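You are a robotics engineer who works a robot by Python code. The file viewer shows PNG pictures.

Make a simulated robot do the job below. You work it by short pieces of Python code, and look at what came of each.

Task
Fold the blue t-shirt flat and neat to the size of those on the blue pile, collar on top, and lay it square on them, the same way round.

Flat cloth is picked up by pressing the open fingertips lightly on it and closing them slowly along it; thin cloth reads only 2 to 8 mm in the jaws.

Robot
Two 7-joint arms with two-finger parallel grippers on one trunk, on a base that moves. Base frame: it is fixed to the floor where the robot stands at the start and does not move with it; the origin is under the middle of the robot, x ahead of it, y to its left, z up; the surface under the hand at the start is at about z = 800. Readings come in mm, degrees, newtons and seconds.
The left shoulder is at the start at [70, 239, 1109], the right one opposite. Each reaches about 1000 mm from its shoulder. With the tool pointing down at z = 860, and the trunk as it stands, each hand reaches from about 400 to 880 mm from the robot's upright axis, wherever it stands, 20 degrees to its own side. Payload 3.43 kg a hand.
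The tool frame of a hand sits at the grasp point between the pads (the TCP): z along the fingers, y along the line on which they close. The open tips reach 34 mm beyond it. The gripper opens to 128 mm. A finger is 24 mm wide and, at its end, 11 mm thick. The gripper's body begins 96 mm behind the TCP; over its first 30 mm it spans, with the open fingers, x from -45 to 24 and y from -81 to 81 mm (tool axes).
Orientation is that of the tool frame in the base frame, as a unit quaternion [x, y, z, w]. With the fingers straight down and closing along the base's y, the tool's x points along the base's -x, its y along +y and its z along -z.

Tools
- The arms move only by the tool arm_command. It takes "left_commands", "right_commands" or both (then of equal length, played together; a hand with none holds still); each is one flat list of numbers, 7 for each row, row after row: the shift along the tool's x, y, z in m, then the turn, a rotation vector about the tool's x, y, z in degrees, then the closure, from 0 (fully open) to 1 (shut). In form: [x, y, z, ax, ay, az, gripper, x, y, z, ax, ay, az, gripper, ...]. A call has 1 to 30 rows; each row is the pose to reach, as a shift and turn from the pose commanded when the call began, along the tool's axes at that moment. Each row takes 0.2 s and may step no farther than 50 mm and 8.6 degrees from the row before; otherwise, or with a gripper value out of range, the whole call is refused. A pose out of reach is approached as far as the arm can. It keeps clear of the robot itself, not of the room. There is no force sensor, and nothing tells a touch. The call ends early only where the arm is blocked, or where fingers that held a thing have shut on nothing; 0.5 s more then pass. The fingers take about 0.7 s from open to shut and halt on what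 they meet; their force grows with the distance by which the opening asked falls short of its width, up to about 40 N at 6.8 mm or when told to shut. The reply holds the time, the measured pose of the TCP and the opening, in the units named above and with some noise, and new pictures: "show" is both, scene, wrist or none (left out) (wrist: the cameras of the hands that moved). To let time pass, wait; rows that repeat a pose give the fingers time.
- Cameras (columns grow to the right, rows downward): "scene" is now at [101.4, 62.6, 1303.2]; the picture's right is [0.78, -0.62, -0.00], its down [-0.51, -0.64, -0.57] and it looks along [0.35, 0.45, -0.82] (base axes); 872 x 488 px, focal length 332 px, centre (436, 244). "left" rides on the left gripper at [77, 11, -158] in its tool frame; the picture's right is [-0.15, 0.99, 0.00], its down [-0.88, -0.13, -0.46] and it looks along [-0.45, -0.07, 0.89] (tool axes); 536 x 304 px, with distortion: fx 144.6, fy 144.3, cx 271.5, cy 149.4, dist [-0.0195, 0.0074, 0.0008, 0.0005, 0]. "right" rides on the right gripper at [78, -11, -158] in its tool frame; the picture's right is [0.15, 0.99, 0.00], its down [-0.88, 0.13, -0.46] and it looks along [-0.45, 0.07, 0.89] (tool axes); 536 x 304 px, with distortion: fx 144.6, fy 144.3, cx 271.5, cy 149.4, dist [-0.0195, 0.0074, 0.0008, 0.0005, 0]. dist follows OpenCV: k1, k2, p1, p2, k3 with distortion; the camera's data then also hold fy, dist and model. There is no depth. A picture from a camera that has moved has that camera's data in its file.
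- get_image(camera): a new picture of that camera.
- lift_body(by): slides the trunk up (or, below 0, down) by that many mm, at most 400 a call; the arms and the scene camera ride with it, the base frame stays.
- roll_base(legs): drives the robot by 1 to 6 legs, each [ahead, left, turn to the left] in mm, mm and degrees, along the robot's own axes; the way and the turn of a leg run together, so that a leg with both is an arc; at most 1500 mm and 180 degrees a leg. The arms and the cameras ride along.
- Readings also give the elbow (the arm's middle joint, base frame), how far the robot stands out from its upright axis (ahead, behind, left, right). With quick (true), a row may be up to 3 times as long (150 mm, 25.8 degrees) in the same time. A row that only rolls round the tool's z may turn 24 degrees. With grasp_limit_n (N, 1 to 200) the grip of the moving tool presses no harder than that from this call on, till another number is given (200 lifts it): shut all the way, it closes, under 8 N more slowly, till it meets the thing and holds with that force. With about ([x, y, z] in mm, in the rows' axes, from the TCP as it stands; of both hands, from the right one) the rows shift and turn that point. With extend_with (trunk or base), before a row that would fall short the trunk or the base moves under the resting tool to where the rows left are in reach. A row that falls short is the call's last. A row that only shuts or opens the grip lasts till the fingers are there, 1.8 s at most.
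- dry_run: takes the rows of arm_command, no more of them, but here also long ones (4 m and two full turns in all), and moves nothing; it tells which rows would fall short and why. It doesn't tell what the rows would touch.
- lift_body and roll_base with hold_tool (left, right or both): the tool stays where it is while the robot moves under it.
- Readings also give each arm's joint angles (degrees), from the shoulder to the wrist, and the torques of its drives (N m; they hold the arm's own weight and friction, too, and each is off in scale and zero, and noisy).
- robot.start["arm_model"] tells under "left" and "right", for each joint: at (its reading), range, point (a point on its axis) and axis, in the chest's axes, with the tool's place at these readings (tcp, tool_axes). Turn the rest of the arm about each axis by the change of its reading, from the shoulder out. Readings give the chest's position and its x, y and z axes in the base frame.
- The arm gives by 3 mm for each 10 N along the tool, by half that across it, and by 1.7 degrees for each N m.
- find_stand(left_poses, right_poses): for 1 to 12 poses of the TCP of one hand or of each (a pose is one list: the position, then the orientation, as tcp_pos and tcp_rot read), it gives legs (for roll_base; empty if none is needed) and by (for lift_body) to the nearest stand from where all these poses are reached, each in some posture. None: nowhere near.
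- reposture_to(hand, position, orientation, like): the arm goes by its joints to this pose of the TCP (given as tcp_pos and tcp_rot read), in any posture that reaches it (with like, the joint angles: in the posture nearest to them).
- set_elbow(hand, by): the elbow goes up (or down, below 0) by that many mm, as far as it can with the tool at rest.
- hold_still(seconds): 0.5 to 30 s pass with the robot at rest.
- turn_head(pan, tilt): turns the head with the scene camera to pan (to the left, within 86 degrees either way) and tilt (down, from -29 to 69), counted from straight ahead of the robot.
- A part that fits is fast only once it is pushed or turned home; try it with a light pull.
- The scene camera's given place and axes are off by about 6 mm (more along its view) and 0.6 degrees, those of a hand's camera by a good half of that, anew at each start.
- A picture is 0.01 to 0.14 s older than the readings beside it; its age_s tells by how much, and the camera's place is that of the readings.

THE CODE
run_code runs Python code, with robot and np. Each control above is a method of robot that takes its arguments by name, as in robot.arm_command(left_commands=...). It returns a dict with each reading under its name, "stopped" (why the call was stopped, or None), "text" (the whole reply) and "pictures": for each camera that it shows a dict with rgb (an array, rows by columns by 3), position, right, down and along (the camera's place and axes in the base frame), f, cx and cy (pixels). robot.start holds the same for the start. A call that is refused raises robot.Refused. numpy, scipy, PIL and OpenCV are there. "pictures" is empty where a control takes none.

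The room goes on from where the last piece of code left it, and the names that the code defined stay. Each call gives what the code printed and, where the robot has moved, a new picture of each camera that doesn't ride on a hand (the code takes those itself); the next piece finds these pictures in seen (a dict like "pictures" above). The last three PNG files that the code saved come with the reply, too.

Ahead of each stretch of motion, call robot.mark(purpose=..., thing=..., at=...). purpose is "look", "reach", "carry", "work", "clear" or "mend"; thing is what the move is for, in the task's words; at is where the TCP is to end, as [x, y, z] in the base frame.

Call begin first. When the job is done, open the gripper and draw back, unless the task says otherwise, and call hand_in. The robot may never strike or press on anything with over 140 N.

Request:
begin()

```text
The code runs in /workdir/runs/start0.
clock: 0.0
left_tcp_pos: [411.9, 490.0, 1104.7]
left_tcp_rot: [0.0, 1.0, -0.001, -0.001]
left_finger_gap: 128.0
left_joint angles: [2.2, 119.1, 12.0, 113.5, 122.1, -90.4, 26.2]
left_joint torques: [11.12, 19.38, 5.21, -5.51, 0.0, 0.12, -0.22]
left_elbow: [94.0, 611.0, 1324.0]
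right_tcp_pos: [672.7, 124.4, 1134.7]
right_tcp_rot: [0.0, 1.0, 0.0, 0.0]
right_finger_gap: 128.0
right_joint angles: [117.6, -13.0, -101.6, 36.9, -59.8, 100.9, -129.8]
right_joint torques: [22.09, 6.41, 7.44, -3.93, 0.65, 0.11, 0.02]
right_elbow: [437.0, -112.0, 1293.0]
trunk travel left (down, up): [-589.0, 351.0]
robot x, y, heading: [0.8, 3.5, -0.1]
stands out: [730.0, 300.0, 700.0, 310.0]
chest position: [3.8, 2.8, 1108.4]
chest axes: [[1.0, 0.0, -0.0034], [0.0, 1.0, -0.0025], [0.0034, 0.0025, 1.0]]
head pan, tilt: [51.7, 54.8]
at 0 s; pictures: scene
```

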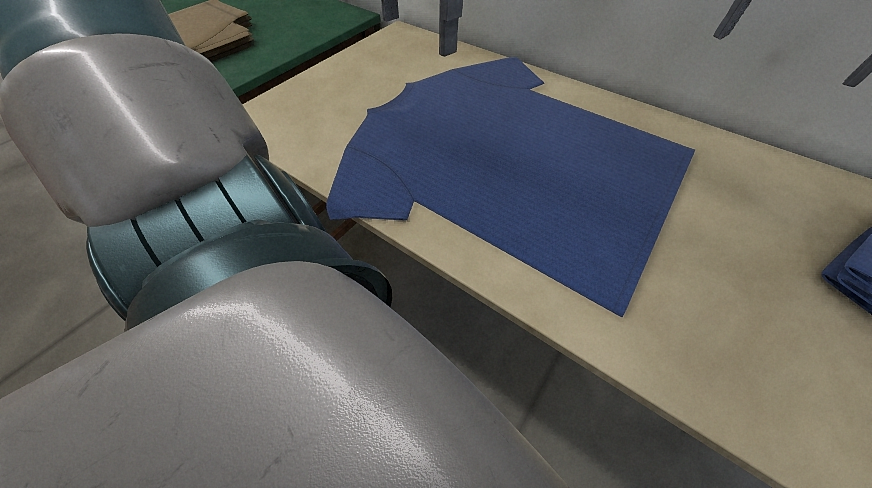

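```python
from PIL import Image
import json
print(robot.start.keys())
for k,v in robot.start.items():
    if k not in('pictures','text'): print(k,v)
def save(p,name,s=1):
    im=Image.fromarray(p['rgb'])
    if s!=1: im=im.resize((int(im.width*s),int(im.height*s)),Image.LANCZOS)
    im.save(name)
P={}
for c in ['scene','left','right']:
    r=robot.get_image(camera=c)
    P[c]=r['pictures'][c]
    print({k:v for k,v in P[c].items() if k!='rgb'})
    save(P[c],c+'.png',2)
```

```text
dict_keys(['stopped', 'text', 'clock', 'left_tcp_pos', 'left_tcp_rot', 'left_finger_gap', 'left_joint angles', 'left_joint torques', 'left_elbow', 'right_tcp_pos', 'right_tcp_rot', 'right_finger_gap', 'right_joint angles', 'right_joint torques', 'right_elbow', 'trunk travel left (down, up)', 'robot x, y, heading', 'stands out', 'chest position', 'chest axes', 'head pan, tilt', 'pictures', 'arm_model'])
stopped None
clock 0.0
left_tcp_pos [411.9, 490.0, 1104.7]
left_tcp_rot [0.0, 1.0, -0.001, -0.001]
left_finger_gap 128.0
left_joint angles [2.2, 119.1, 12.0, 113.5, 122.1, -90.4, 26.2]
left_joint torques [11.12, 19.38, 5.21, -5.51, 0.0, 0.12, -0.22]
left_elbow [94.0, 611.0, 1324.0]
right_tcp_pos [672.7, 124.4, 1134.7]
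right_tcp_rot [0.0, 1.0, 0.0, 0.0]
right_finger_gap 128.0
right_joint angles [117.6, -13.0, -101.6, 36.9, -59.8, 100.9, -129.8]
right_joint torques [22.09, 6.41, 7.44, -3.93, 0.65, 0.11, 0.02]
right_elbow [437.0, -112.0, 1293.0]
trunk travel left (down, up) [-589.0, 351.0]
robot x, y, heading [0.8, 3.5, -0.1]
stands out [730.0, 300.0, 700.0, 310.0]
chest position [3.8, 2.8, 1108.4]
chest axes [[1.0, 0.0, -0.0034], [0.0, 1.0, -0.0025], [0.0034, 0.0025, 1.0]]
head pan, tilt [51.7, 54.8]
arm_model {'left': {'at': [2.2, 119.08, 11.96, 113.48, 122.13, -90.36, 26.18], 'range': [[-66.0, 170.0], [-23.0, 147.0], [-147.0, 147.0], [2.0, 144.0], [-164.0, 164.0], [-115.0, 115.0], [-172.0, 172.0]], 'point': [[66.2, 160.5, 1.0], [66.2, 236.7, 1.2], [63.6, 348.8, 63.9], [89.1, 607.2, 217.4], [197.8, 584.6, 235.9], [403.3, 483.7, 237.9], [403.5, 483.9, 182.9]], 'axis': [[0.0, -1.0, -0.0025], [0.9991, -0.0001, 0.0419], [0.0204, -0.8727, -0.4879], [0.2428, 0.4777, -0.8443], [-0.8977, 0.4406, -0.0089], [-0.4406, -0.8977, -0.0047], [-0.0044, -0.003, 1.0]], 'slides': [False, False, False, False, False, False, False], 'tcp': [404.3, 484.4, 1.9], 'tool_axes': [[-1.0, -0.0007, -0.0044], [-0.0007, 1.0, 0.003], [0.0044, 0.003, -1.0]]}, 'right': {'at': [117.57, -12.99, -101.59, 36.93, -59.77, 100.88, -129.85], 'range': [[-66.0, 170.0], [-23.0, 147.0], [-147.0, 147.0], [2.0, 144.0], [-164.0, 164.0], [-115.0, 115.0], [-172.0, 172.0]], 'point': [[66.2, -166.1, 0.2], [66.2, -242.2, 0.0], [177.0, -213.5, 58.4], [432.3, -115.2, 185.6], [519.5, -54.7, 223.0], [663.3, 117.6, 267.9], [663.7, 117.9, 212.9]], 'axis': [[0.0, -1.0, -0.0025], [0.4659, 0.0022, -0.8848], [0.8622, 0.2237, 0.4545], [-0.4964, 0.1936, 0.8462], [0.6284, 0.7527, 0.1964], [-0.7674, 0.6412, -0.0019], [0.0065, 0.0047, -1.0]], 'slides': [False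, False, False, False, False, False, False], 'tcp': [664.9, 118.7, 31.9], 'tool_axes': [[-1.0, 0.0005, -0.0065], [0.0005, 1.0, 0.0047], [0.0065, 0.0047, -1.0]]}}
{'position': array([ 101.4,   62.6, 1303.2]), 'right': array([ 0.7846, -0.62  , -0.0011]), 'down': array([-0.5089, -0.6429, -0.5725]), 'along': array([ 0.3542,  0.4497, -0.8199]), 'f': 332.0, 'cx': 436.0, 'cy': 244.0, 'age_s': 0.124}
{'position': array([ 335.2,  500.8, 1263.3]), 'right': array([ 0.1472,  0.9891, -0.0012]), 'down': array([ 0.8812, -0.1307,  0.4542]), 'along': array([ 0.4492, -0.0679, -0.8909]), 'f': 144.6, 'cx': 271.5, 'cy': 149.4, 'fy': 144.3, 'dist': array([-0.0195,  0.0074,  0.0008,  0.0005,  0.    ]), 'model': 'radial', 'age_s': 0.133}
{'position': array([ 595.6,  113.5, 1292.2]), 'right': array([-1.445e-01,  9.895e-01,  6.000e-04]), 'down': array([0.8806, 0.1283, 0.4561]), 'along': array([ 0.4513,  0.0663, -0.8899]), 'f': 144.6, 'cx': 271.5, 'cy': 149.4, 'fy': 144.3, 'dist': array([-0.0195,  0.0074,  0.0008,  0.0005,  0.    ]), 'model': 'radial', 'age_s': 0.134}
at 0 s; pictures: scene.png, left.png, right.png
```

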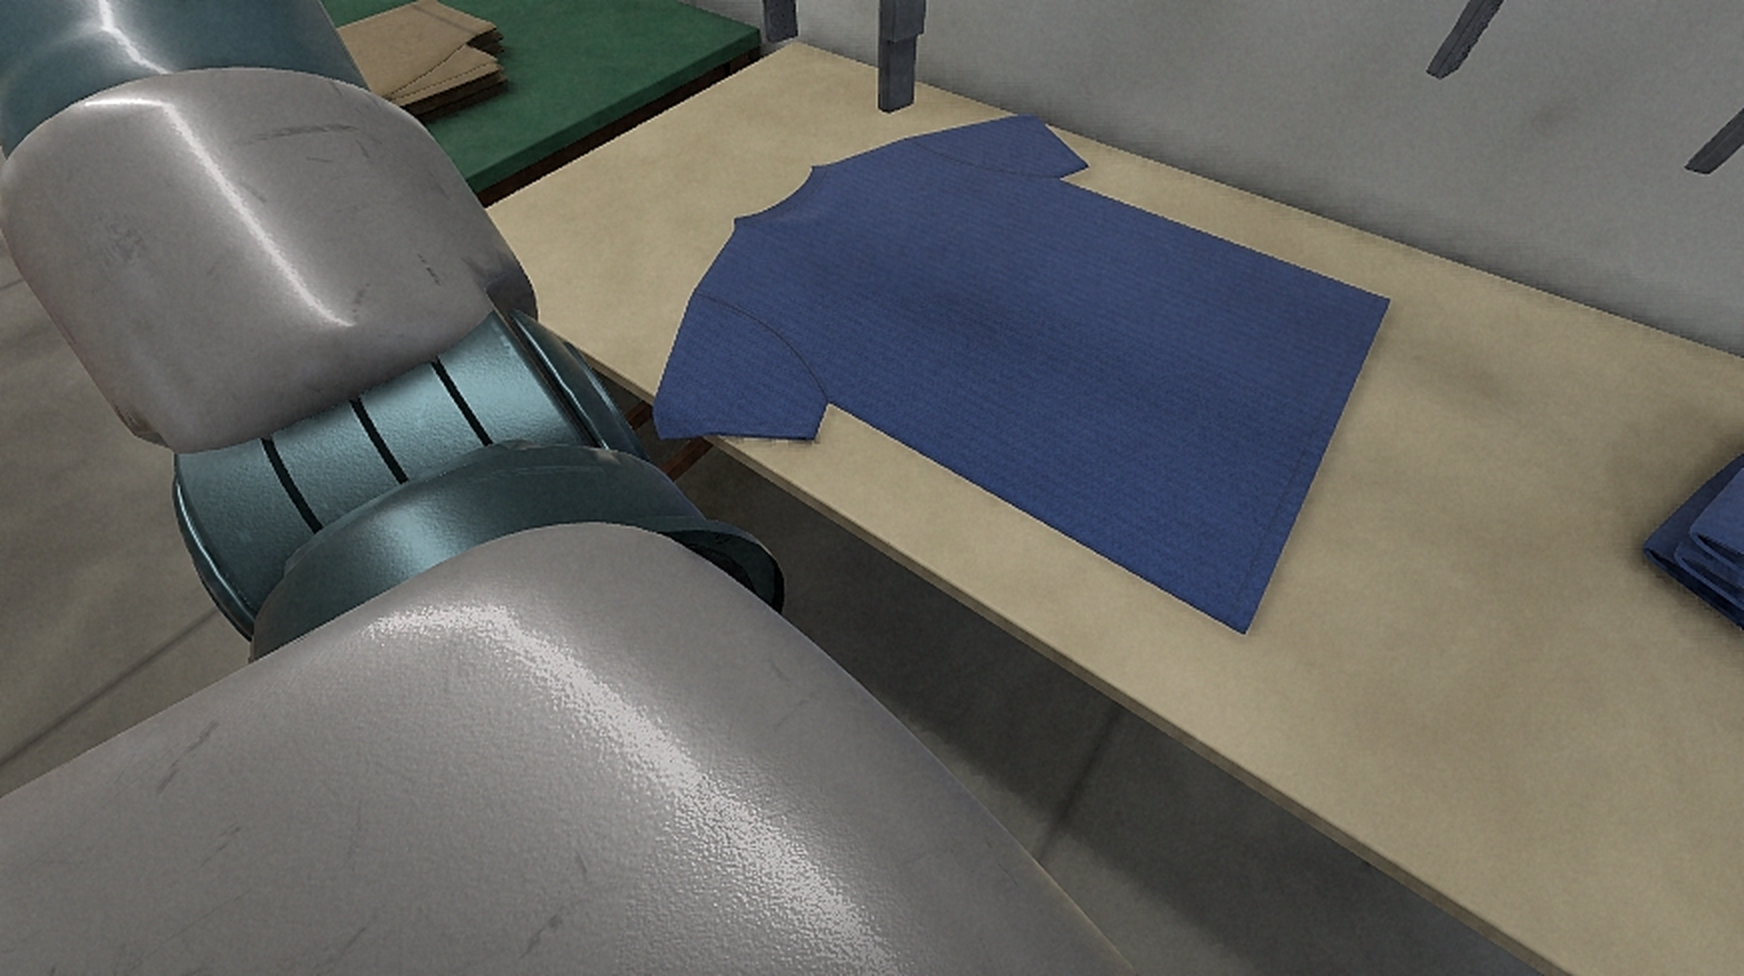

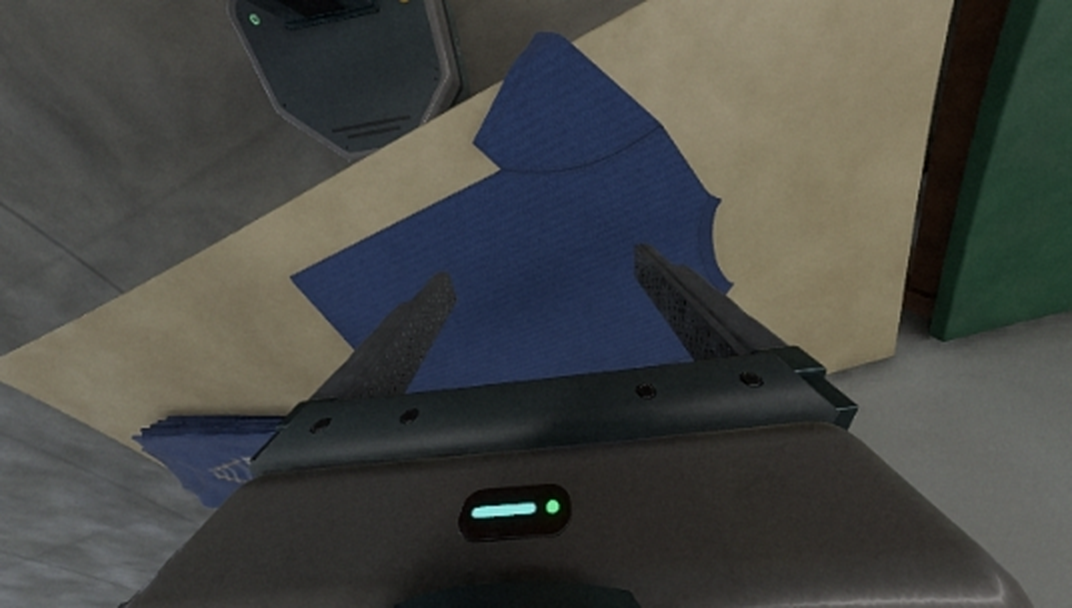

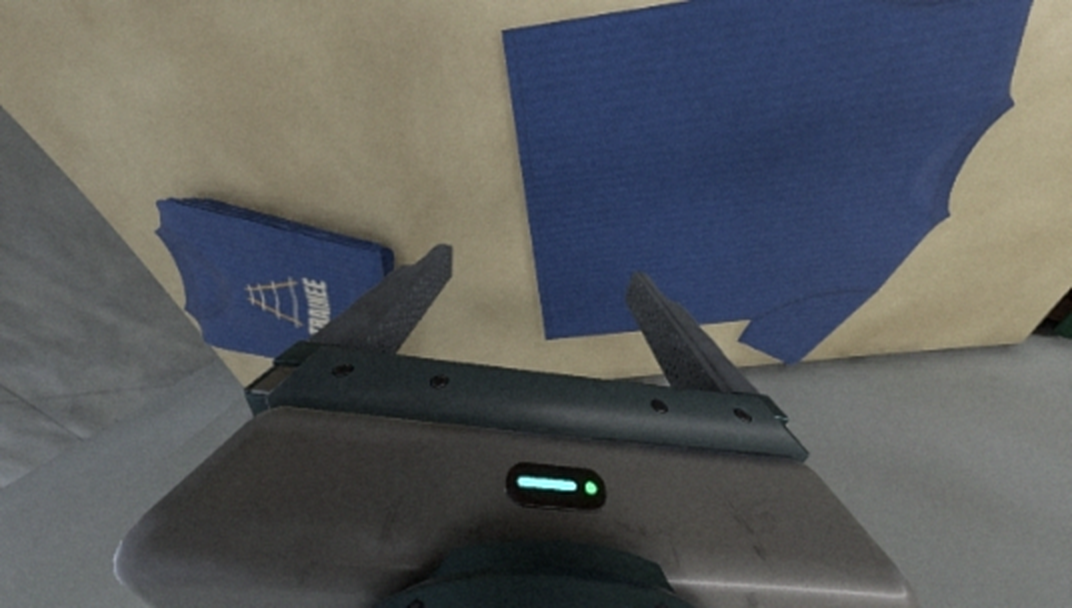

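```python
import cv2
from scipy.spatial.transform import Rotation as Rot
def ray(p,u,v):
    if 'dist' in p:
        K=np.array([[p['f'],0,p['cx']],[0,p['fy'],p['cy']],[0,0,1]])
        x,y=cv2.undistortPoints(np.array([[[u,v]]],float),K,np.array(p['dist']))[0,0]
    else:
        x=(u-p['cx'])/p['f'];y=(v-p['cy'])/p['f']
    d=np.array(p['along'])+x*np.array(p['right'])+y*np.array(p['down'])
    return d/np.linalg.norm(d)
def hit(p,u,v,z=800):
    d=ray(p,u,v);o=np.array(p['position'])
    return o+d*(z-o[2])/d[2]
def proj(p,X):
    X=np.asarray(X,float)
    D=X-np.array(p['position'])
    z=D@np.array(p['along']);x=D@np.array(p['right'])/z;y=D@np.array(p['down'])/z
    if 'dist' in p:
        k1,k2,p1,p2,k3=p['dist'];r2=x*x+y*y;k=1+k1*r2+k2*r2*r2+k3*r2**3
        x,y=x*k+2*p1*x*y+p2*(r2+2*x*x),y*k+p1*(r2+2*y*y)+2*p2*x*y
    u=x*p['f']+p['cx'];v=y*p.get('fy',p['f'])+p['cy']
    u=np.where(z>0,u,-1e4)
    return np.stack([u,v],-1)
def ortho(p,name=None,z=800,xr=(100,1000),yr=(-700,1000),s=1.0,grid=100,gain=1.0):
    # picture: up = +x, left = +y
    xs=np.arange(xr[1],xr[0],-1/s);ys=np.arange(yr[1],yr[0],-1/s)
    Y,X=np.meshgrid(ys,xs)
    uv=proj(p,np.stack([X,Y,np.full_like(X,z)],-1)).astype(np.float32)
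    im=cv2.remap(p['rgb'],uv[...,0],uv[...,1],cv2.INTER_CUBIC)
    im=np.clip(im*float(gain),0,255).astype(np.uint8)
    if grid:
        ov=im.copy()
        for x in range(int(np.ceil(xr[0]/grid)*grid),int(xr[1])+1,grid):
            r=int(round((xr[1]-x)*s));cv2.line(ov,(0,r),(im.shape[1],r),(255,255,255),1)
        for y in range(int(np.ceil(yr[0]/grid)*grid),int(yr[1])+1,grid):
            c=int(round((yr[1]-y)*s));cv2.line(ov,(c,0),(c,im.shape[0]),(255,255,255),1)
        im=cv2.addWeighted(im,0.75,ov,0.25,0)
        for x in range(int(np.ceil(xr[0]/grid)*grid),int(xr[1])+1,grid):
            r=int(round((xr[1]-x)*s));cv2.putText(im,str(x),(2,r-2),0,0.45,(255,255,0),1)
        for y in range(int(np.ceil(yr[0]/grid)*grid),int(yr[1])+1,grid):
            c=int(round((yr[1]-y)*s));cv2.putText(im,str(y),(c+2,12),0,0.45,(255,255,0),1)
    if name: Image.fromarray(im).save(name)
    return im
def tri(obs):
    A=np.zeros((3,3));b=np.zeros(3)
    for p,u,v in obs:
        d=ray(p,u,v);M=np.eye(3)-np.outer(d,d);A+=M;b+=M@np.array(p['position'])
    X=np.linalg.solve(A,b)
    return X,[np.round(proj(p,X)-[u,v],1) for p,u,v in obs]
P0=dict(P)
ortho(P0['scene'],'o1.png');ortho(P0['right'],'o2.png')
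robot.mark(purpose='look',thing='blue pile',at=[672.7,124.4,1134.7])
r=robot.turn_head(pan=-15,tilt=52)
S1=r['pictures']['scene'];save(S1,'s1.png',2)
```

```text
at 2 s; pictures: scene, o1.png, o2.png, s1.png
```

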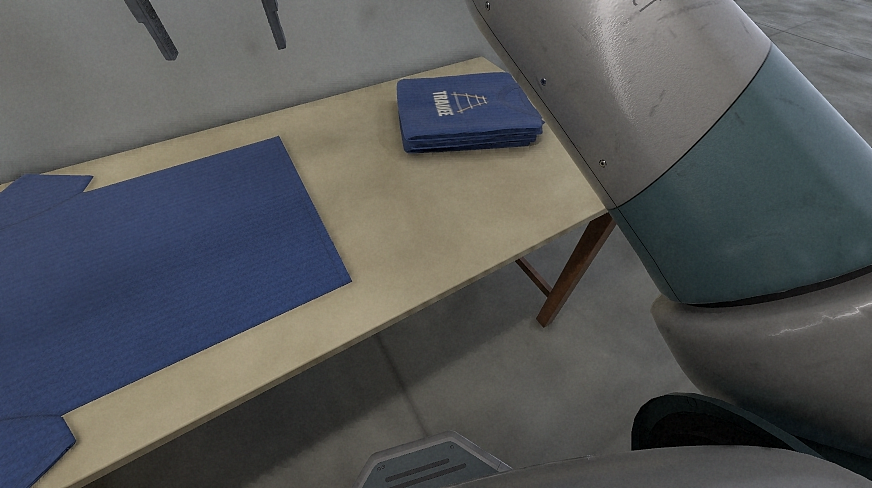

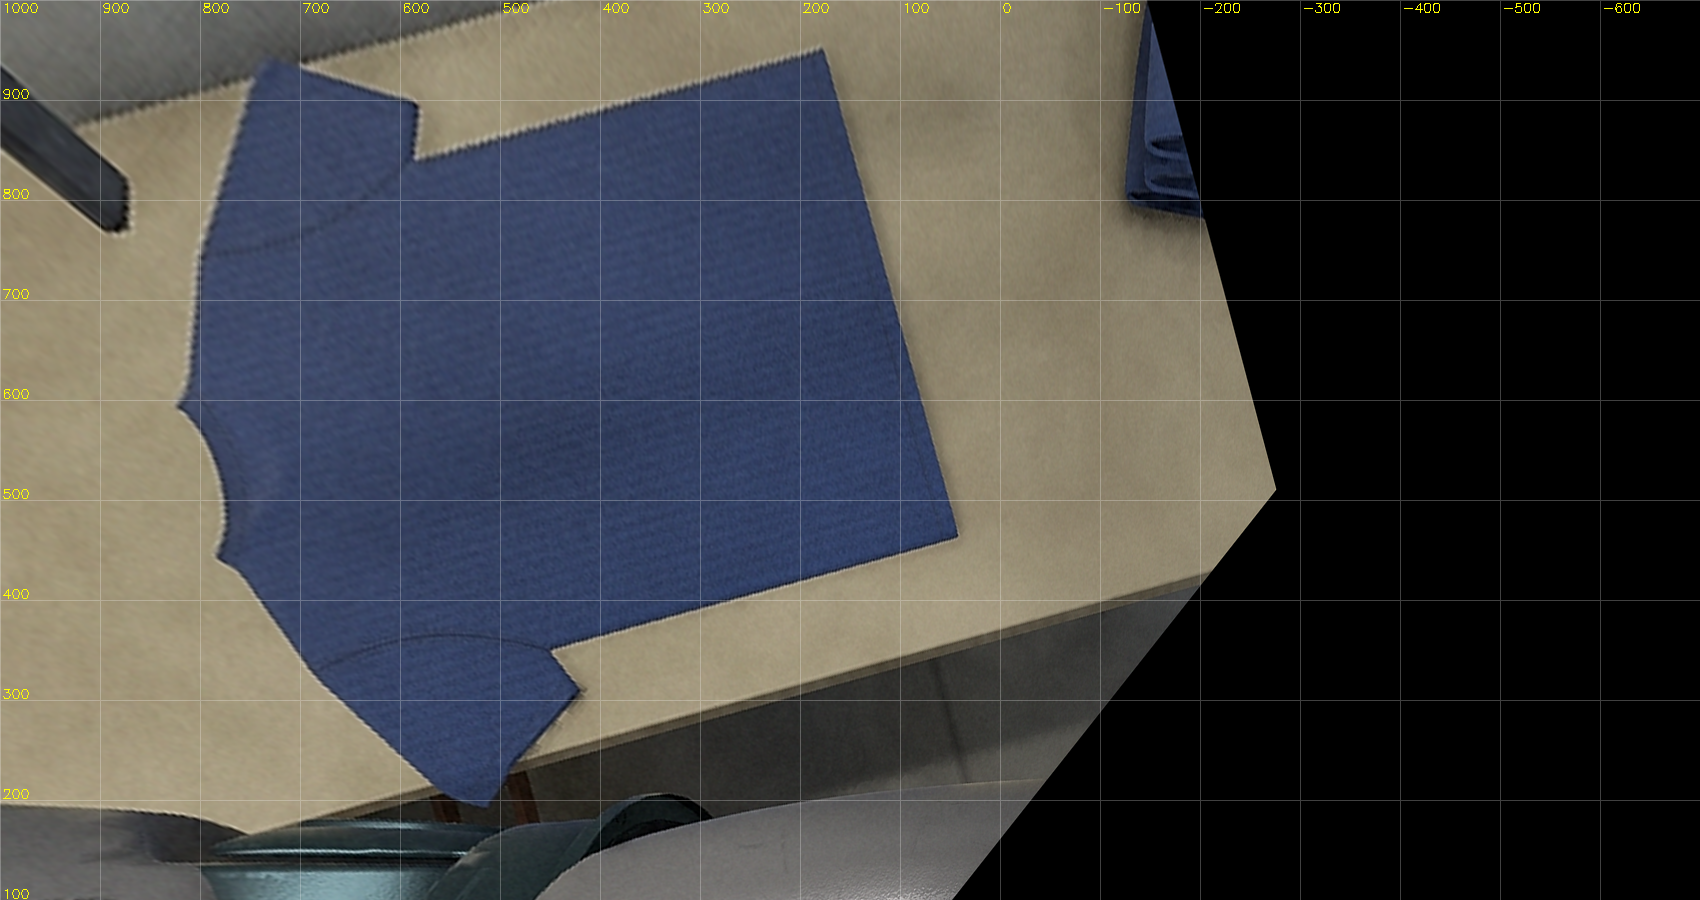

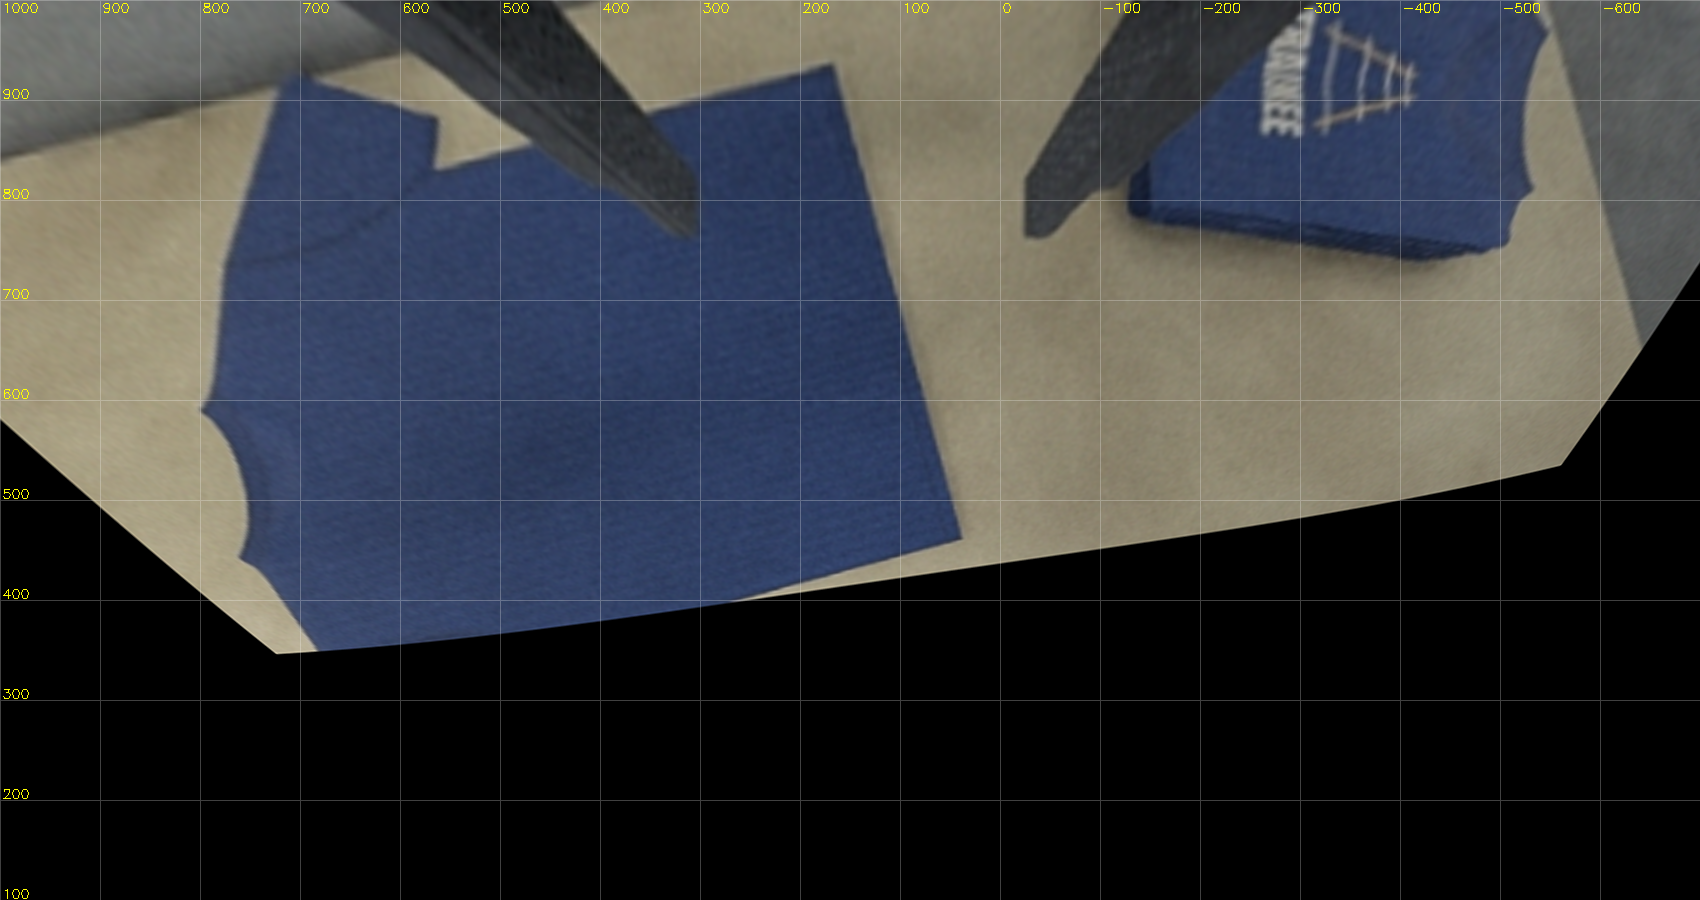

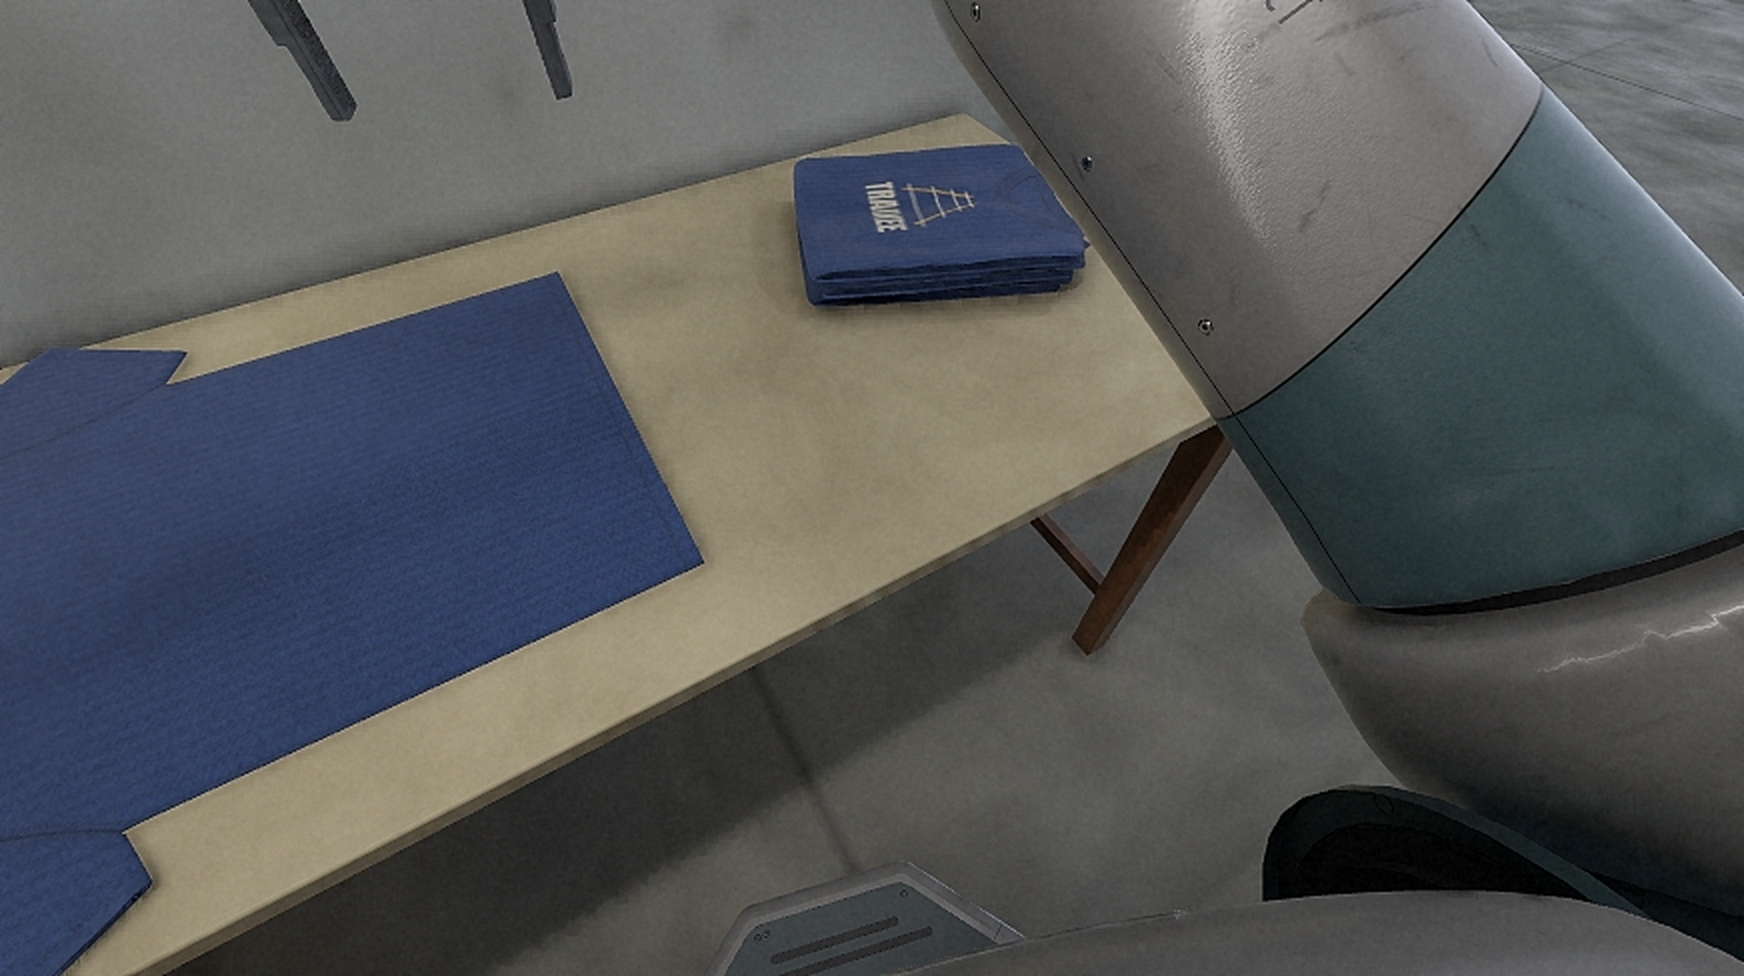

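```python
def crop(p,box,name,s=6):
    im=Image.fromarray(p['rgb']).crop(box);im=im.resize((im.width*s,im.height*s),Image.BICUBIC);im.save(name)
print({k:v for k,v in S1.items() if k!='rgb'})
sc,L,R=P0['scene'],P0['left'],P0['right']
pts={'hem near':[(sc,622.5,316.5),(S1,351.5,281),(R,251,15.5),(L,145,138)],
'hem far':[(sc,694.5,149.5),(S1,278.5,135.7),(R,273,169.5)],
'pit near':[(sc,414,201.5),(S1,62,415.5),(L,250,84.5)],
'collar near':[(sc,367.5,109.5),(R,507,52),(L,360.5,99.5)],
'collar far':[(sc,406,83.5),(R,474.5,107.5),(L,366,142.5)],
'sleeve far low':[(sc,544,83),(S1,93.5,176),(R,369.5,170.5)],
'sleeve near low':[(sc,408,219.5),(S1,75.5,441),(L,236.5,71.5)]}
for k,o in pts.items():
    X,e=tri(o);print(k,X.round(1),e)
crop(S1,(380,50,560,170),'c1.png',8)
crop(R,(65,85,215,195),'c2.png',8)
ortho(S1,'o1.png',z=800,xr=(300,1200),yr=(-800,700))
```

```text
{'position': array([ 130.6,  -17.1, 1307.2]), 'right': array([-0.2591, -0.9659,  0.0033]), 'down': array([-0.7626,  0.2025, -0.6143]), 'along': array([ 0.5927, -0.1617, -0.789 ]), 'f': 332.0, 'cx': 436.0, 'cy': 244.0, 'age_s': 0.137}
hem near [461.3  42.4 807.7] [array([ 0.5, -0.7]), array([1.7, 1.1]), array([ 0.6, -1.6]), array([0.8, 1.1])]
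hem far [922.3 171.  819.9] [array([ 2. , -0.6]), array([0.9, 0.9]), array([ 0.9, -0. ])]
pit near [345.4 437.6 815.7] [array([ 1.4, -1.2]), array([0.7, 1.6]), array([ 0.2, -0.6])]
collar near [439.  763.8 803.2] [array([2. , 2.3]), array([ 3.8, -1.7]), array([1.3, 0.4])]
collar far [587.4 800.7 804.2] [array([2.4, 1.9]), array([ 2.5, -0.5]), array([ 1.2, -0.3])]
sleeve far low [879.  566.4 811.5] [array([1.4, 0.3]), array([2. , 1.6]), array([1.8, 0.6])]
sleeve near low [307.9 407.9 816.6] [array([ 0.8, -1.2]), array([1.4, 0.7]), array([ 0.1, -0.5])]
at 2 s; pictures: c1.png, c2.png, o1.png
```

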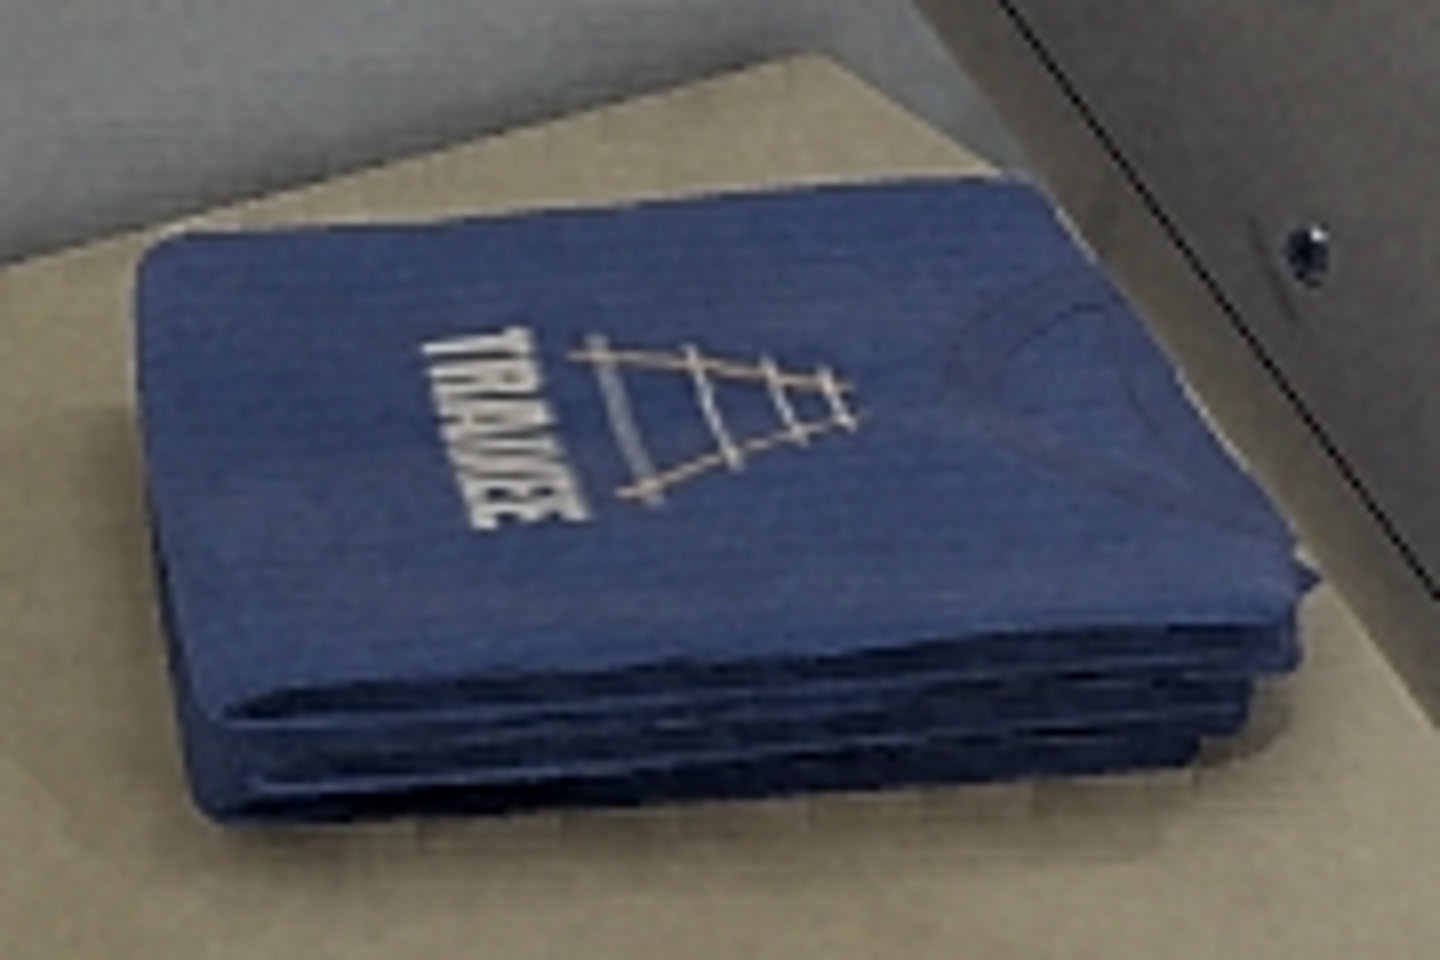

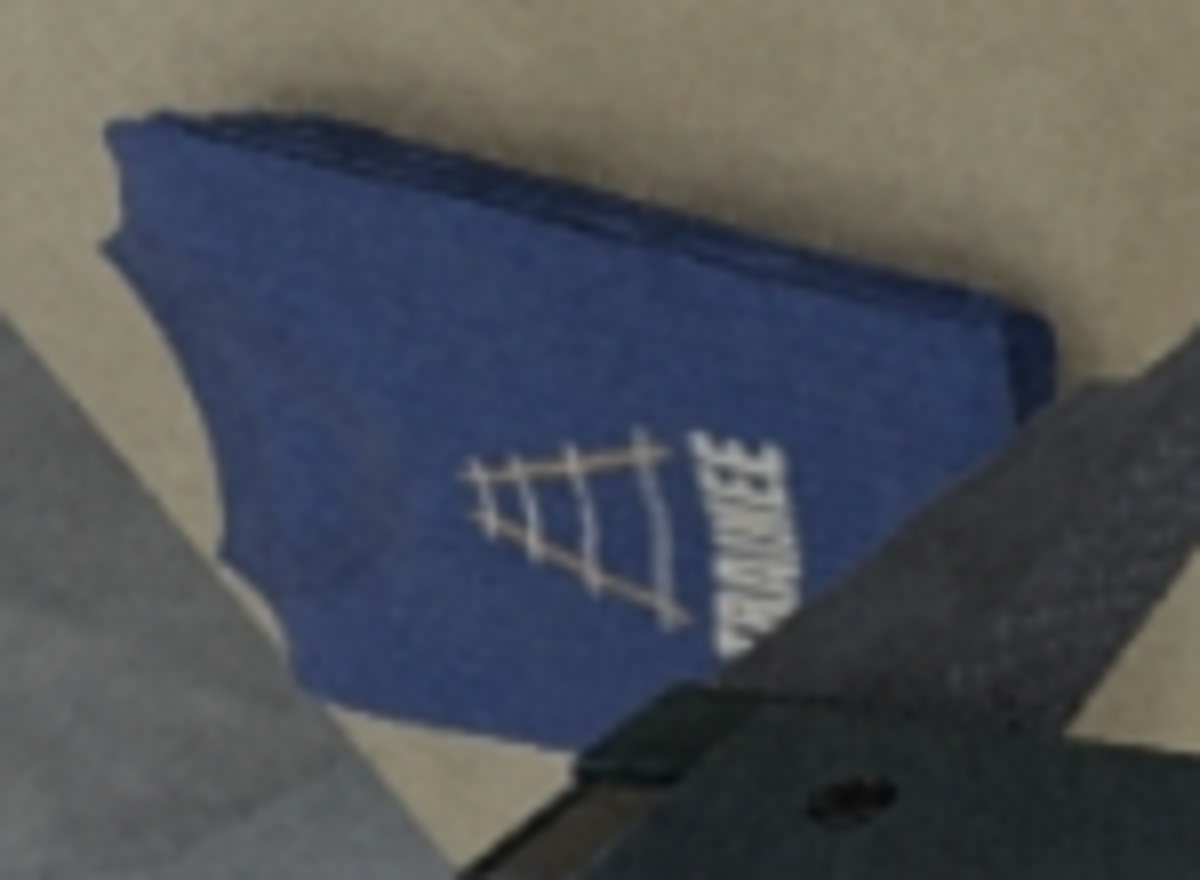

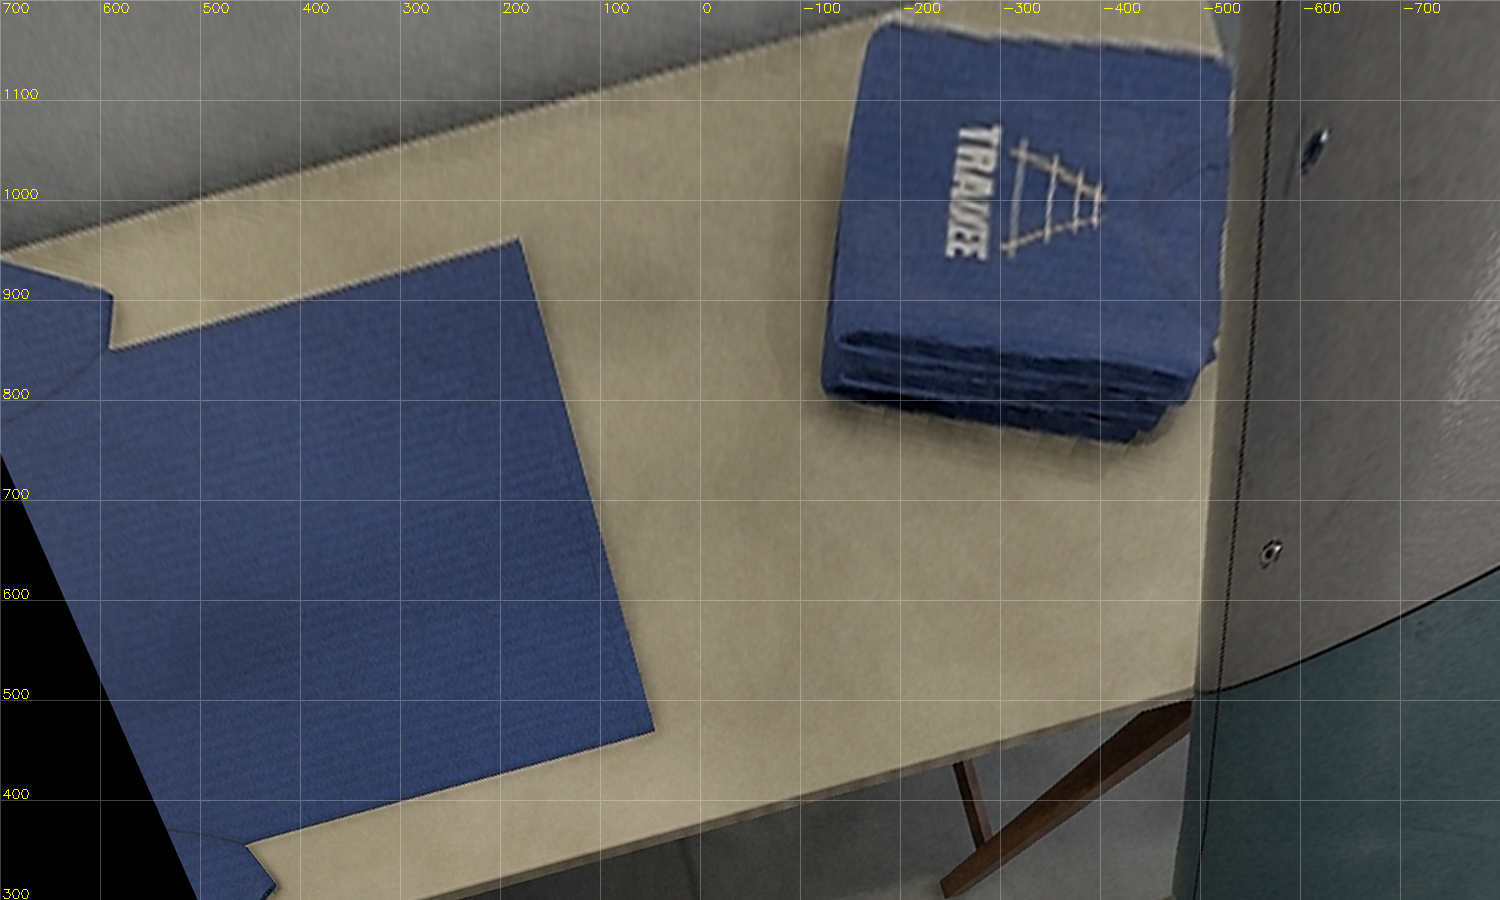

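```python
from scipy.ndimage import map_coordinates, gaussian_filter
from scipy.optimize import least_squares
def blue(p):
    a=p['rgb'].astype(float);return gaussian_filter(a[...,2]*0.6-a[...,0]*1.0-a[...,1]*0.3,0.6)
def und(p,uv):
    uv=np.asarray(uv,float).reshape(-1,1,2)
    K=np.array([[p['f'],0,p['cx']],[0,p.get('fy',p['f']),p['cy']],[0,0,1]])
    return cv2.undistortPoints(uv,K,np.array(p.get('dist',np.zeros(5))))[:,0]
def edge_line(p,a,b,t0,t1,w=4):
    B=blue(p);a=np.array(a,float);b=np.array(b,float);d=(b-a)/np.linalg.norm(b-a);n=np.array([-d[1],d[0]])
    out=[]
    for t in np.arange(t0,t1,1.0):
        s=np.arange(-w,w+.01,0.1);q=a+d*t+s[:,None]*n
        v=map_coordinates(B,[q[:,1],q[:,0]],order=3,mode='nearest');g=np.abs(np.gradient(v))
        out.append(q[np.argmax(g)])
    q=und(p,out);c=q.mean(0);_,_,V=np.linalg.svd(q-c);nn=V[1]
    return np.array([nn[0],nn[1],-nn@c])
def corner(p,c,a,b,la,lb):
    x=np.cross(edge_line(p,c,a,3,la),edge_line(p,c,b,3,lb));x=x/x[2]
    X=np.array(p['position'])+x[0]*np.array(p['right'])+x[1]*np.array(p['down'])+np.array(p['along'])
    return proj(p,X)
obs={}
def add(n,cam,p,uv): obs.setdefault(n,[]).append((cam,p,np.array(uv,float)));print(n,cam,np.round(uv,1))
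add('hn','scene',sc,corner(sc,(622.5,316.5),(414,201.5),(694.5,149.5),60,60))
add('hf','scene',sc,corner(sc,(694.5,149.5),(622.5,316.5),(530,89),60,60))
add('pn','scene',sc,corner(sc,(414,201.5),(622.5,316.5),(408,219.5),60,15))
add('pf','scene',sc,corner(sc,(530,89),(694.5,149.5),(544,83),60,12))
add('sf','scene',sc,corner(sc,(544,83),(530,89),(519,58),12,28))
add('sn','scene',sc,corner(sc,(408,219.5),(414,201.5),(360,217),15,30))
add('hn','scene',S1,corner(S1,(351.5,281),(62,415.5),(278.5,135.7),60,60))
add('hf','scene',S1,corner(S1,(278.5,135.7),(351.5,281),(83,192),60,60))
add('pn','scene',S1,corner(S1,(62,415.5),(351.5,281),(75.5,441),60,24))
add('pf','scene',S1,corner(S1,(83,192),(278.5,135.7),(93.5,176),60,15))
add('sf','scene',S1,corner(S1,(93.5,176),(83,192),(35,174),15,40))
add('hn','right',R,corner(R,(251,15.5),(340,1),(273,169.5),40,40))
add('hf','right',R,corner(R,(273,169.5),(251,15.5),(320,165),40,35))
add('pf','right',R,corner(R,(376,159),(350,162),(369.5,170.5),20,11))
add('sf','right',R,corner(R,(369.5,170.5),(376,159),(393,181),11,20))
add('hn','left',L,corner(L,(145,138),(250,84.5),(175,172),40,35))
add('pn','left',L,corner(L,(250,84.5),(145,138),(236.5,71.5),40,15))
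add('sn','left',L,corner(L,(236.5,71.5),(250,84.5),(250,43),15,25))
def sheet(items,name,w=16,s=10):
    ims=[]
    for p,(u,v) in items:
        M=np.array([[s,0,-(u-w)*s],[0,s,-(v-w)*s]],float)
        im=cv2.warpAffine(p['rgb'],M,(2*w*s,2*w*s),flags=cv2.INTER_CUBIC)
        im=np.clip(im*1.3,0,255).astype(np.uint8)
        for k in range(0,2*w*s,4*s): im[k,::4]=255;im[::4,k]=255
        cv2.drawMarker(im,(w*s,w*s),(255,0,0),cv2.MARKER_CROSS,10,1);ims.append(im)
    while len(ims)%4: ims.append(np.zeros_like(ims[0]))
    Image.fromarray(np.vstack([np.hstack(ims[i:i+4]) for i in range(0,len(ims),4)])).save(name)
sheet([(sc,(367.5,109.5)),(R,(507,52)),(L,(360.5,99.5)),(sc,(398,20)),(sc,(406,83.5)),(R,(474.5,107.5)),(L,(366,142.5)),(L,(447,177)),(R,(513,171)),(S1,(482,57)),(L,(0,178)),(sc,(347,147))],'c1.png')
crop(sc,(310,130,440,240),'c2.png',8)
crop(sc,(440,40,570,110),'c3.png',8)
```

```text
hn scene [622.2 317.6]
hf scene [695.  149.4]
pn scene [413.9 200.6]
pf scene [528.8  89. ]
sf scene [544.8  83. ]
sn scene [406.6 220. ]
hn scene [352.1 281.1]
hf scene [278.6 135.4]
pn scene [ 61.2 414.9]
pf scene [ 81.8 192.5]
sf scene [ 94.1 174.9]
hn right [250.2  14.8]
hf right [272.4 169.4]
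pf right [375.4 159.2]
sf right [368.  169.7]
hn left [143.7 138.2]
pn left [250.1  84.5]
sn left [235.7  71.1]
at 2 s; pictures: c1.png, c2.png, c3.png
```

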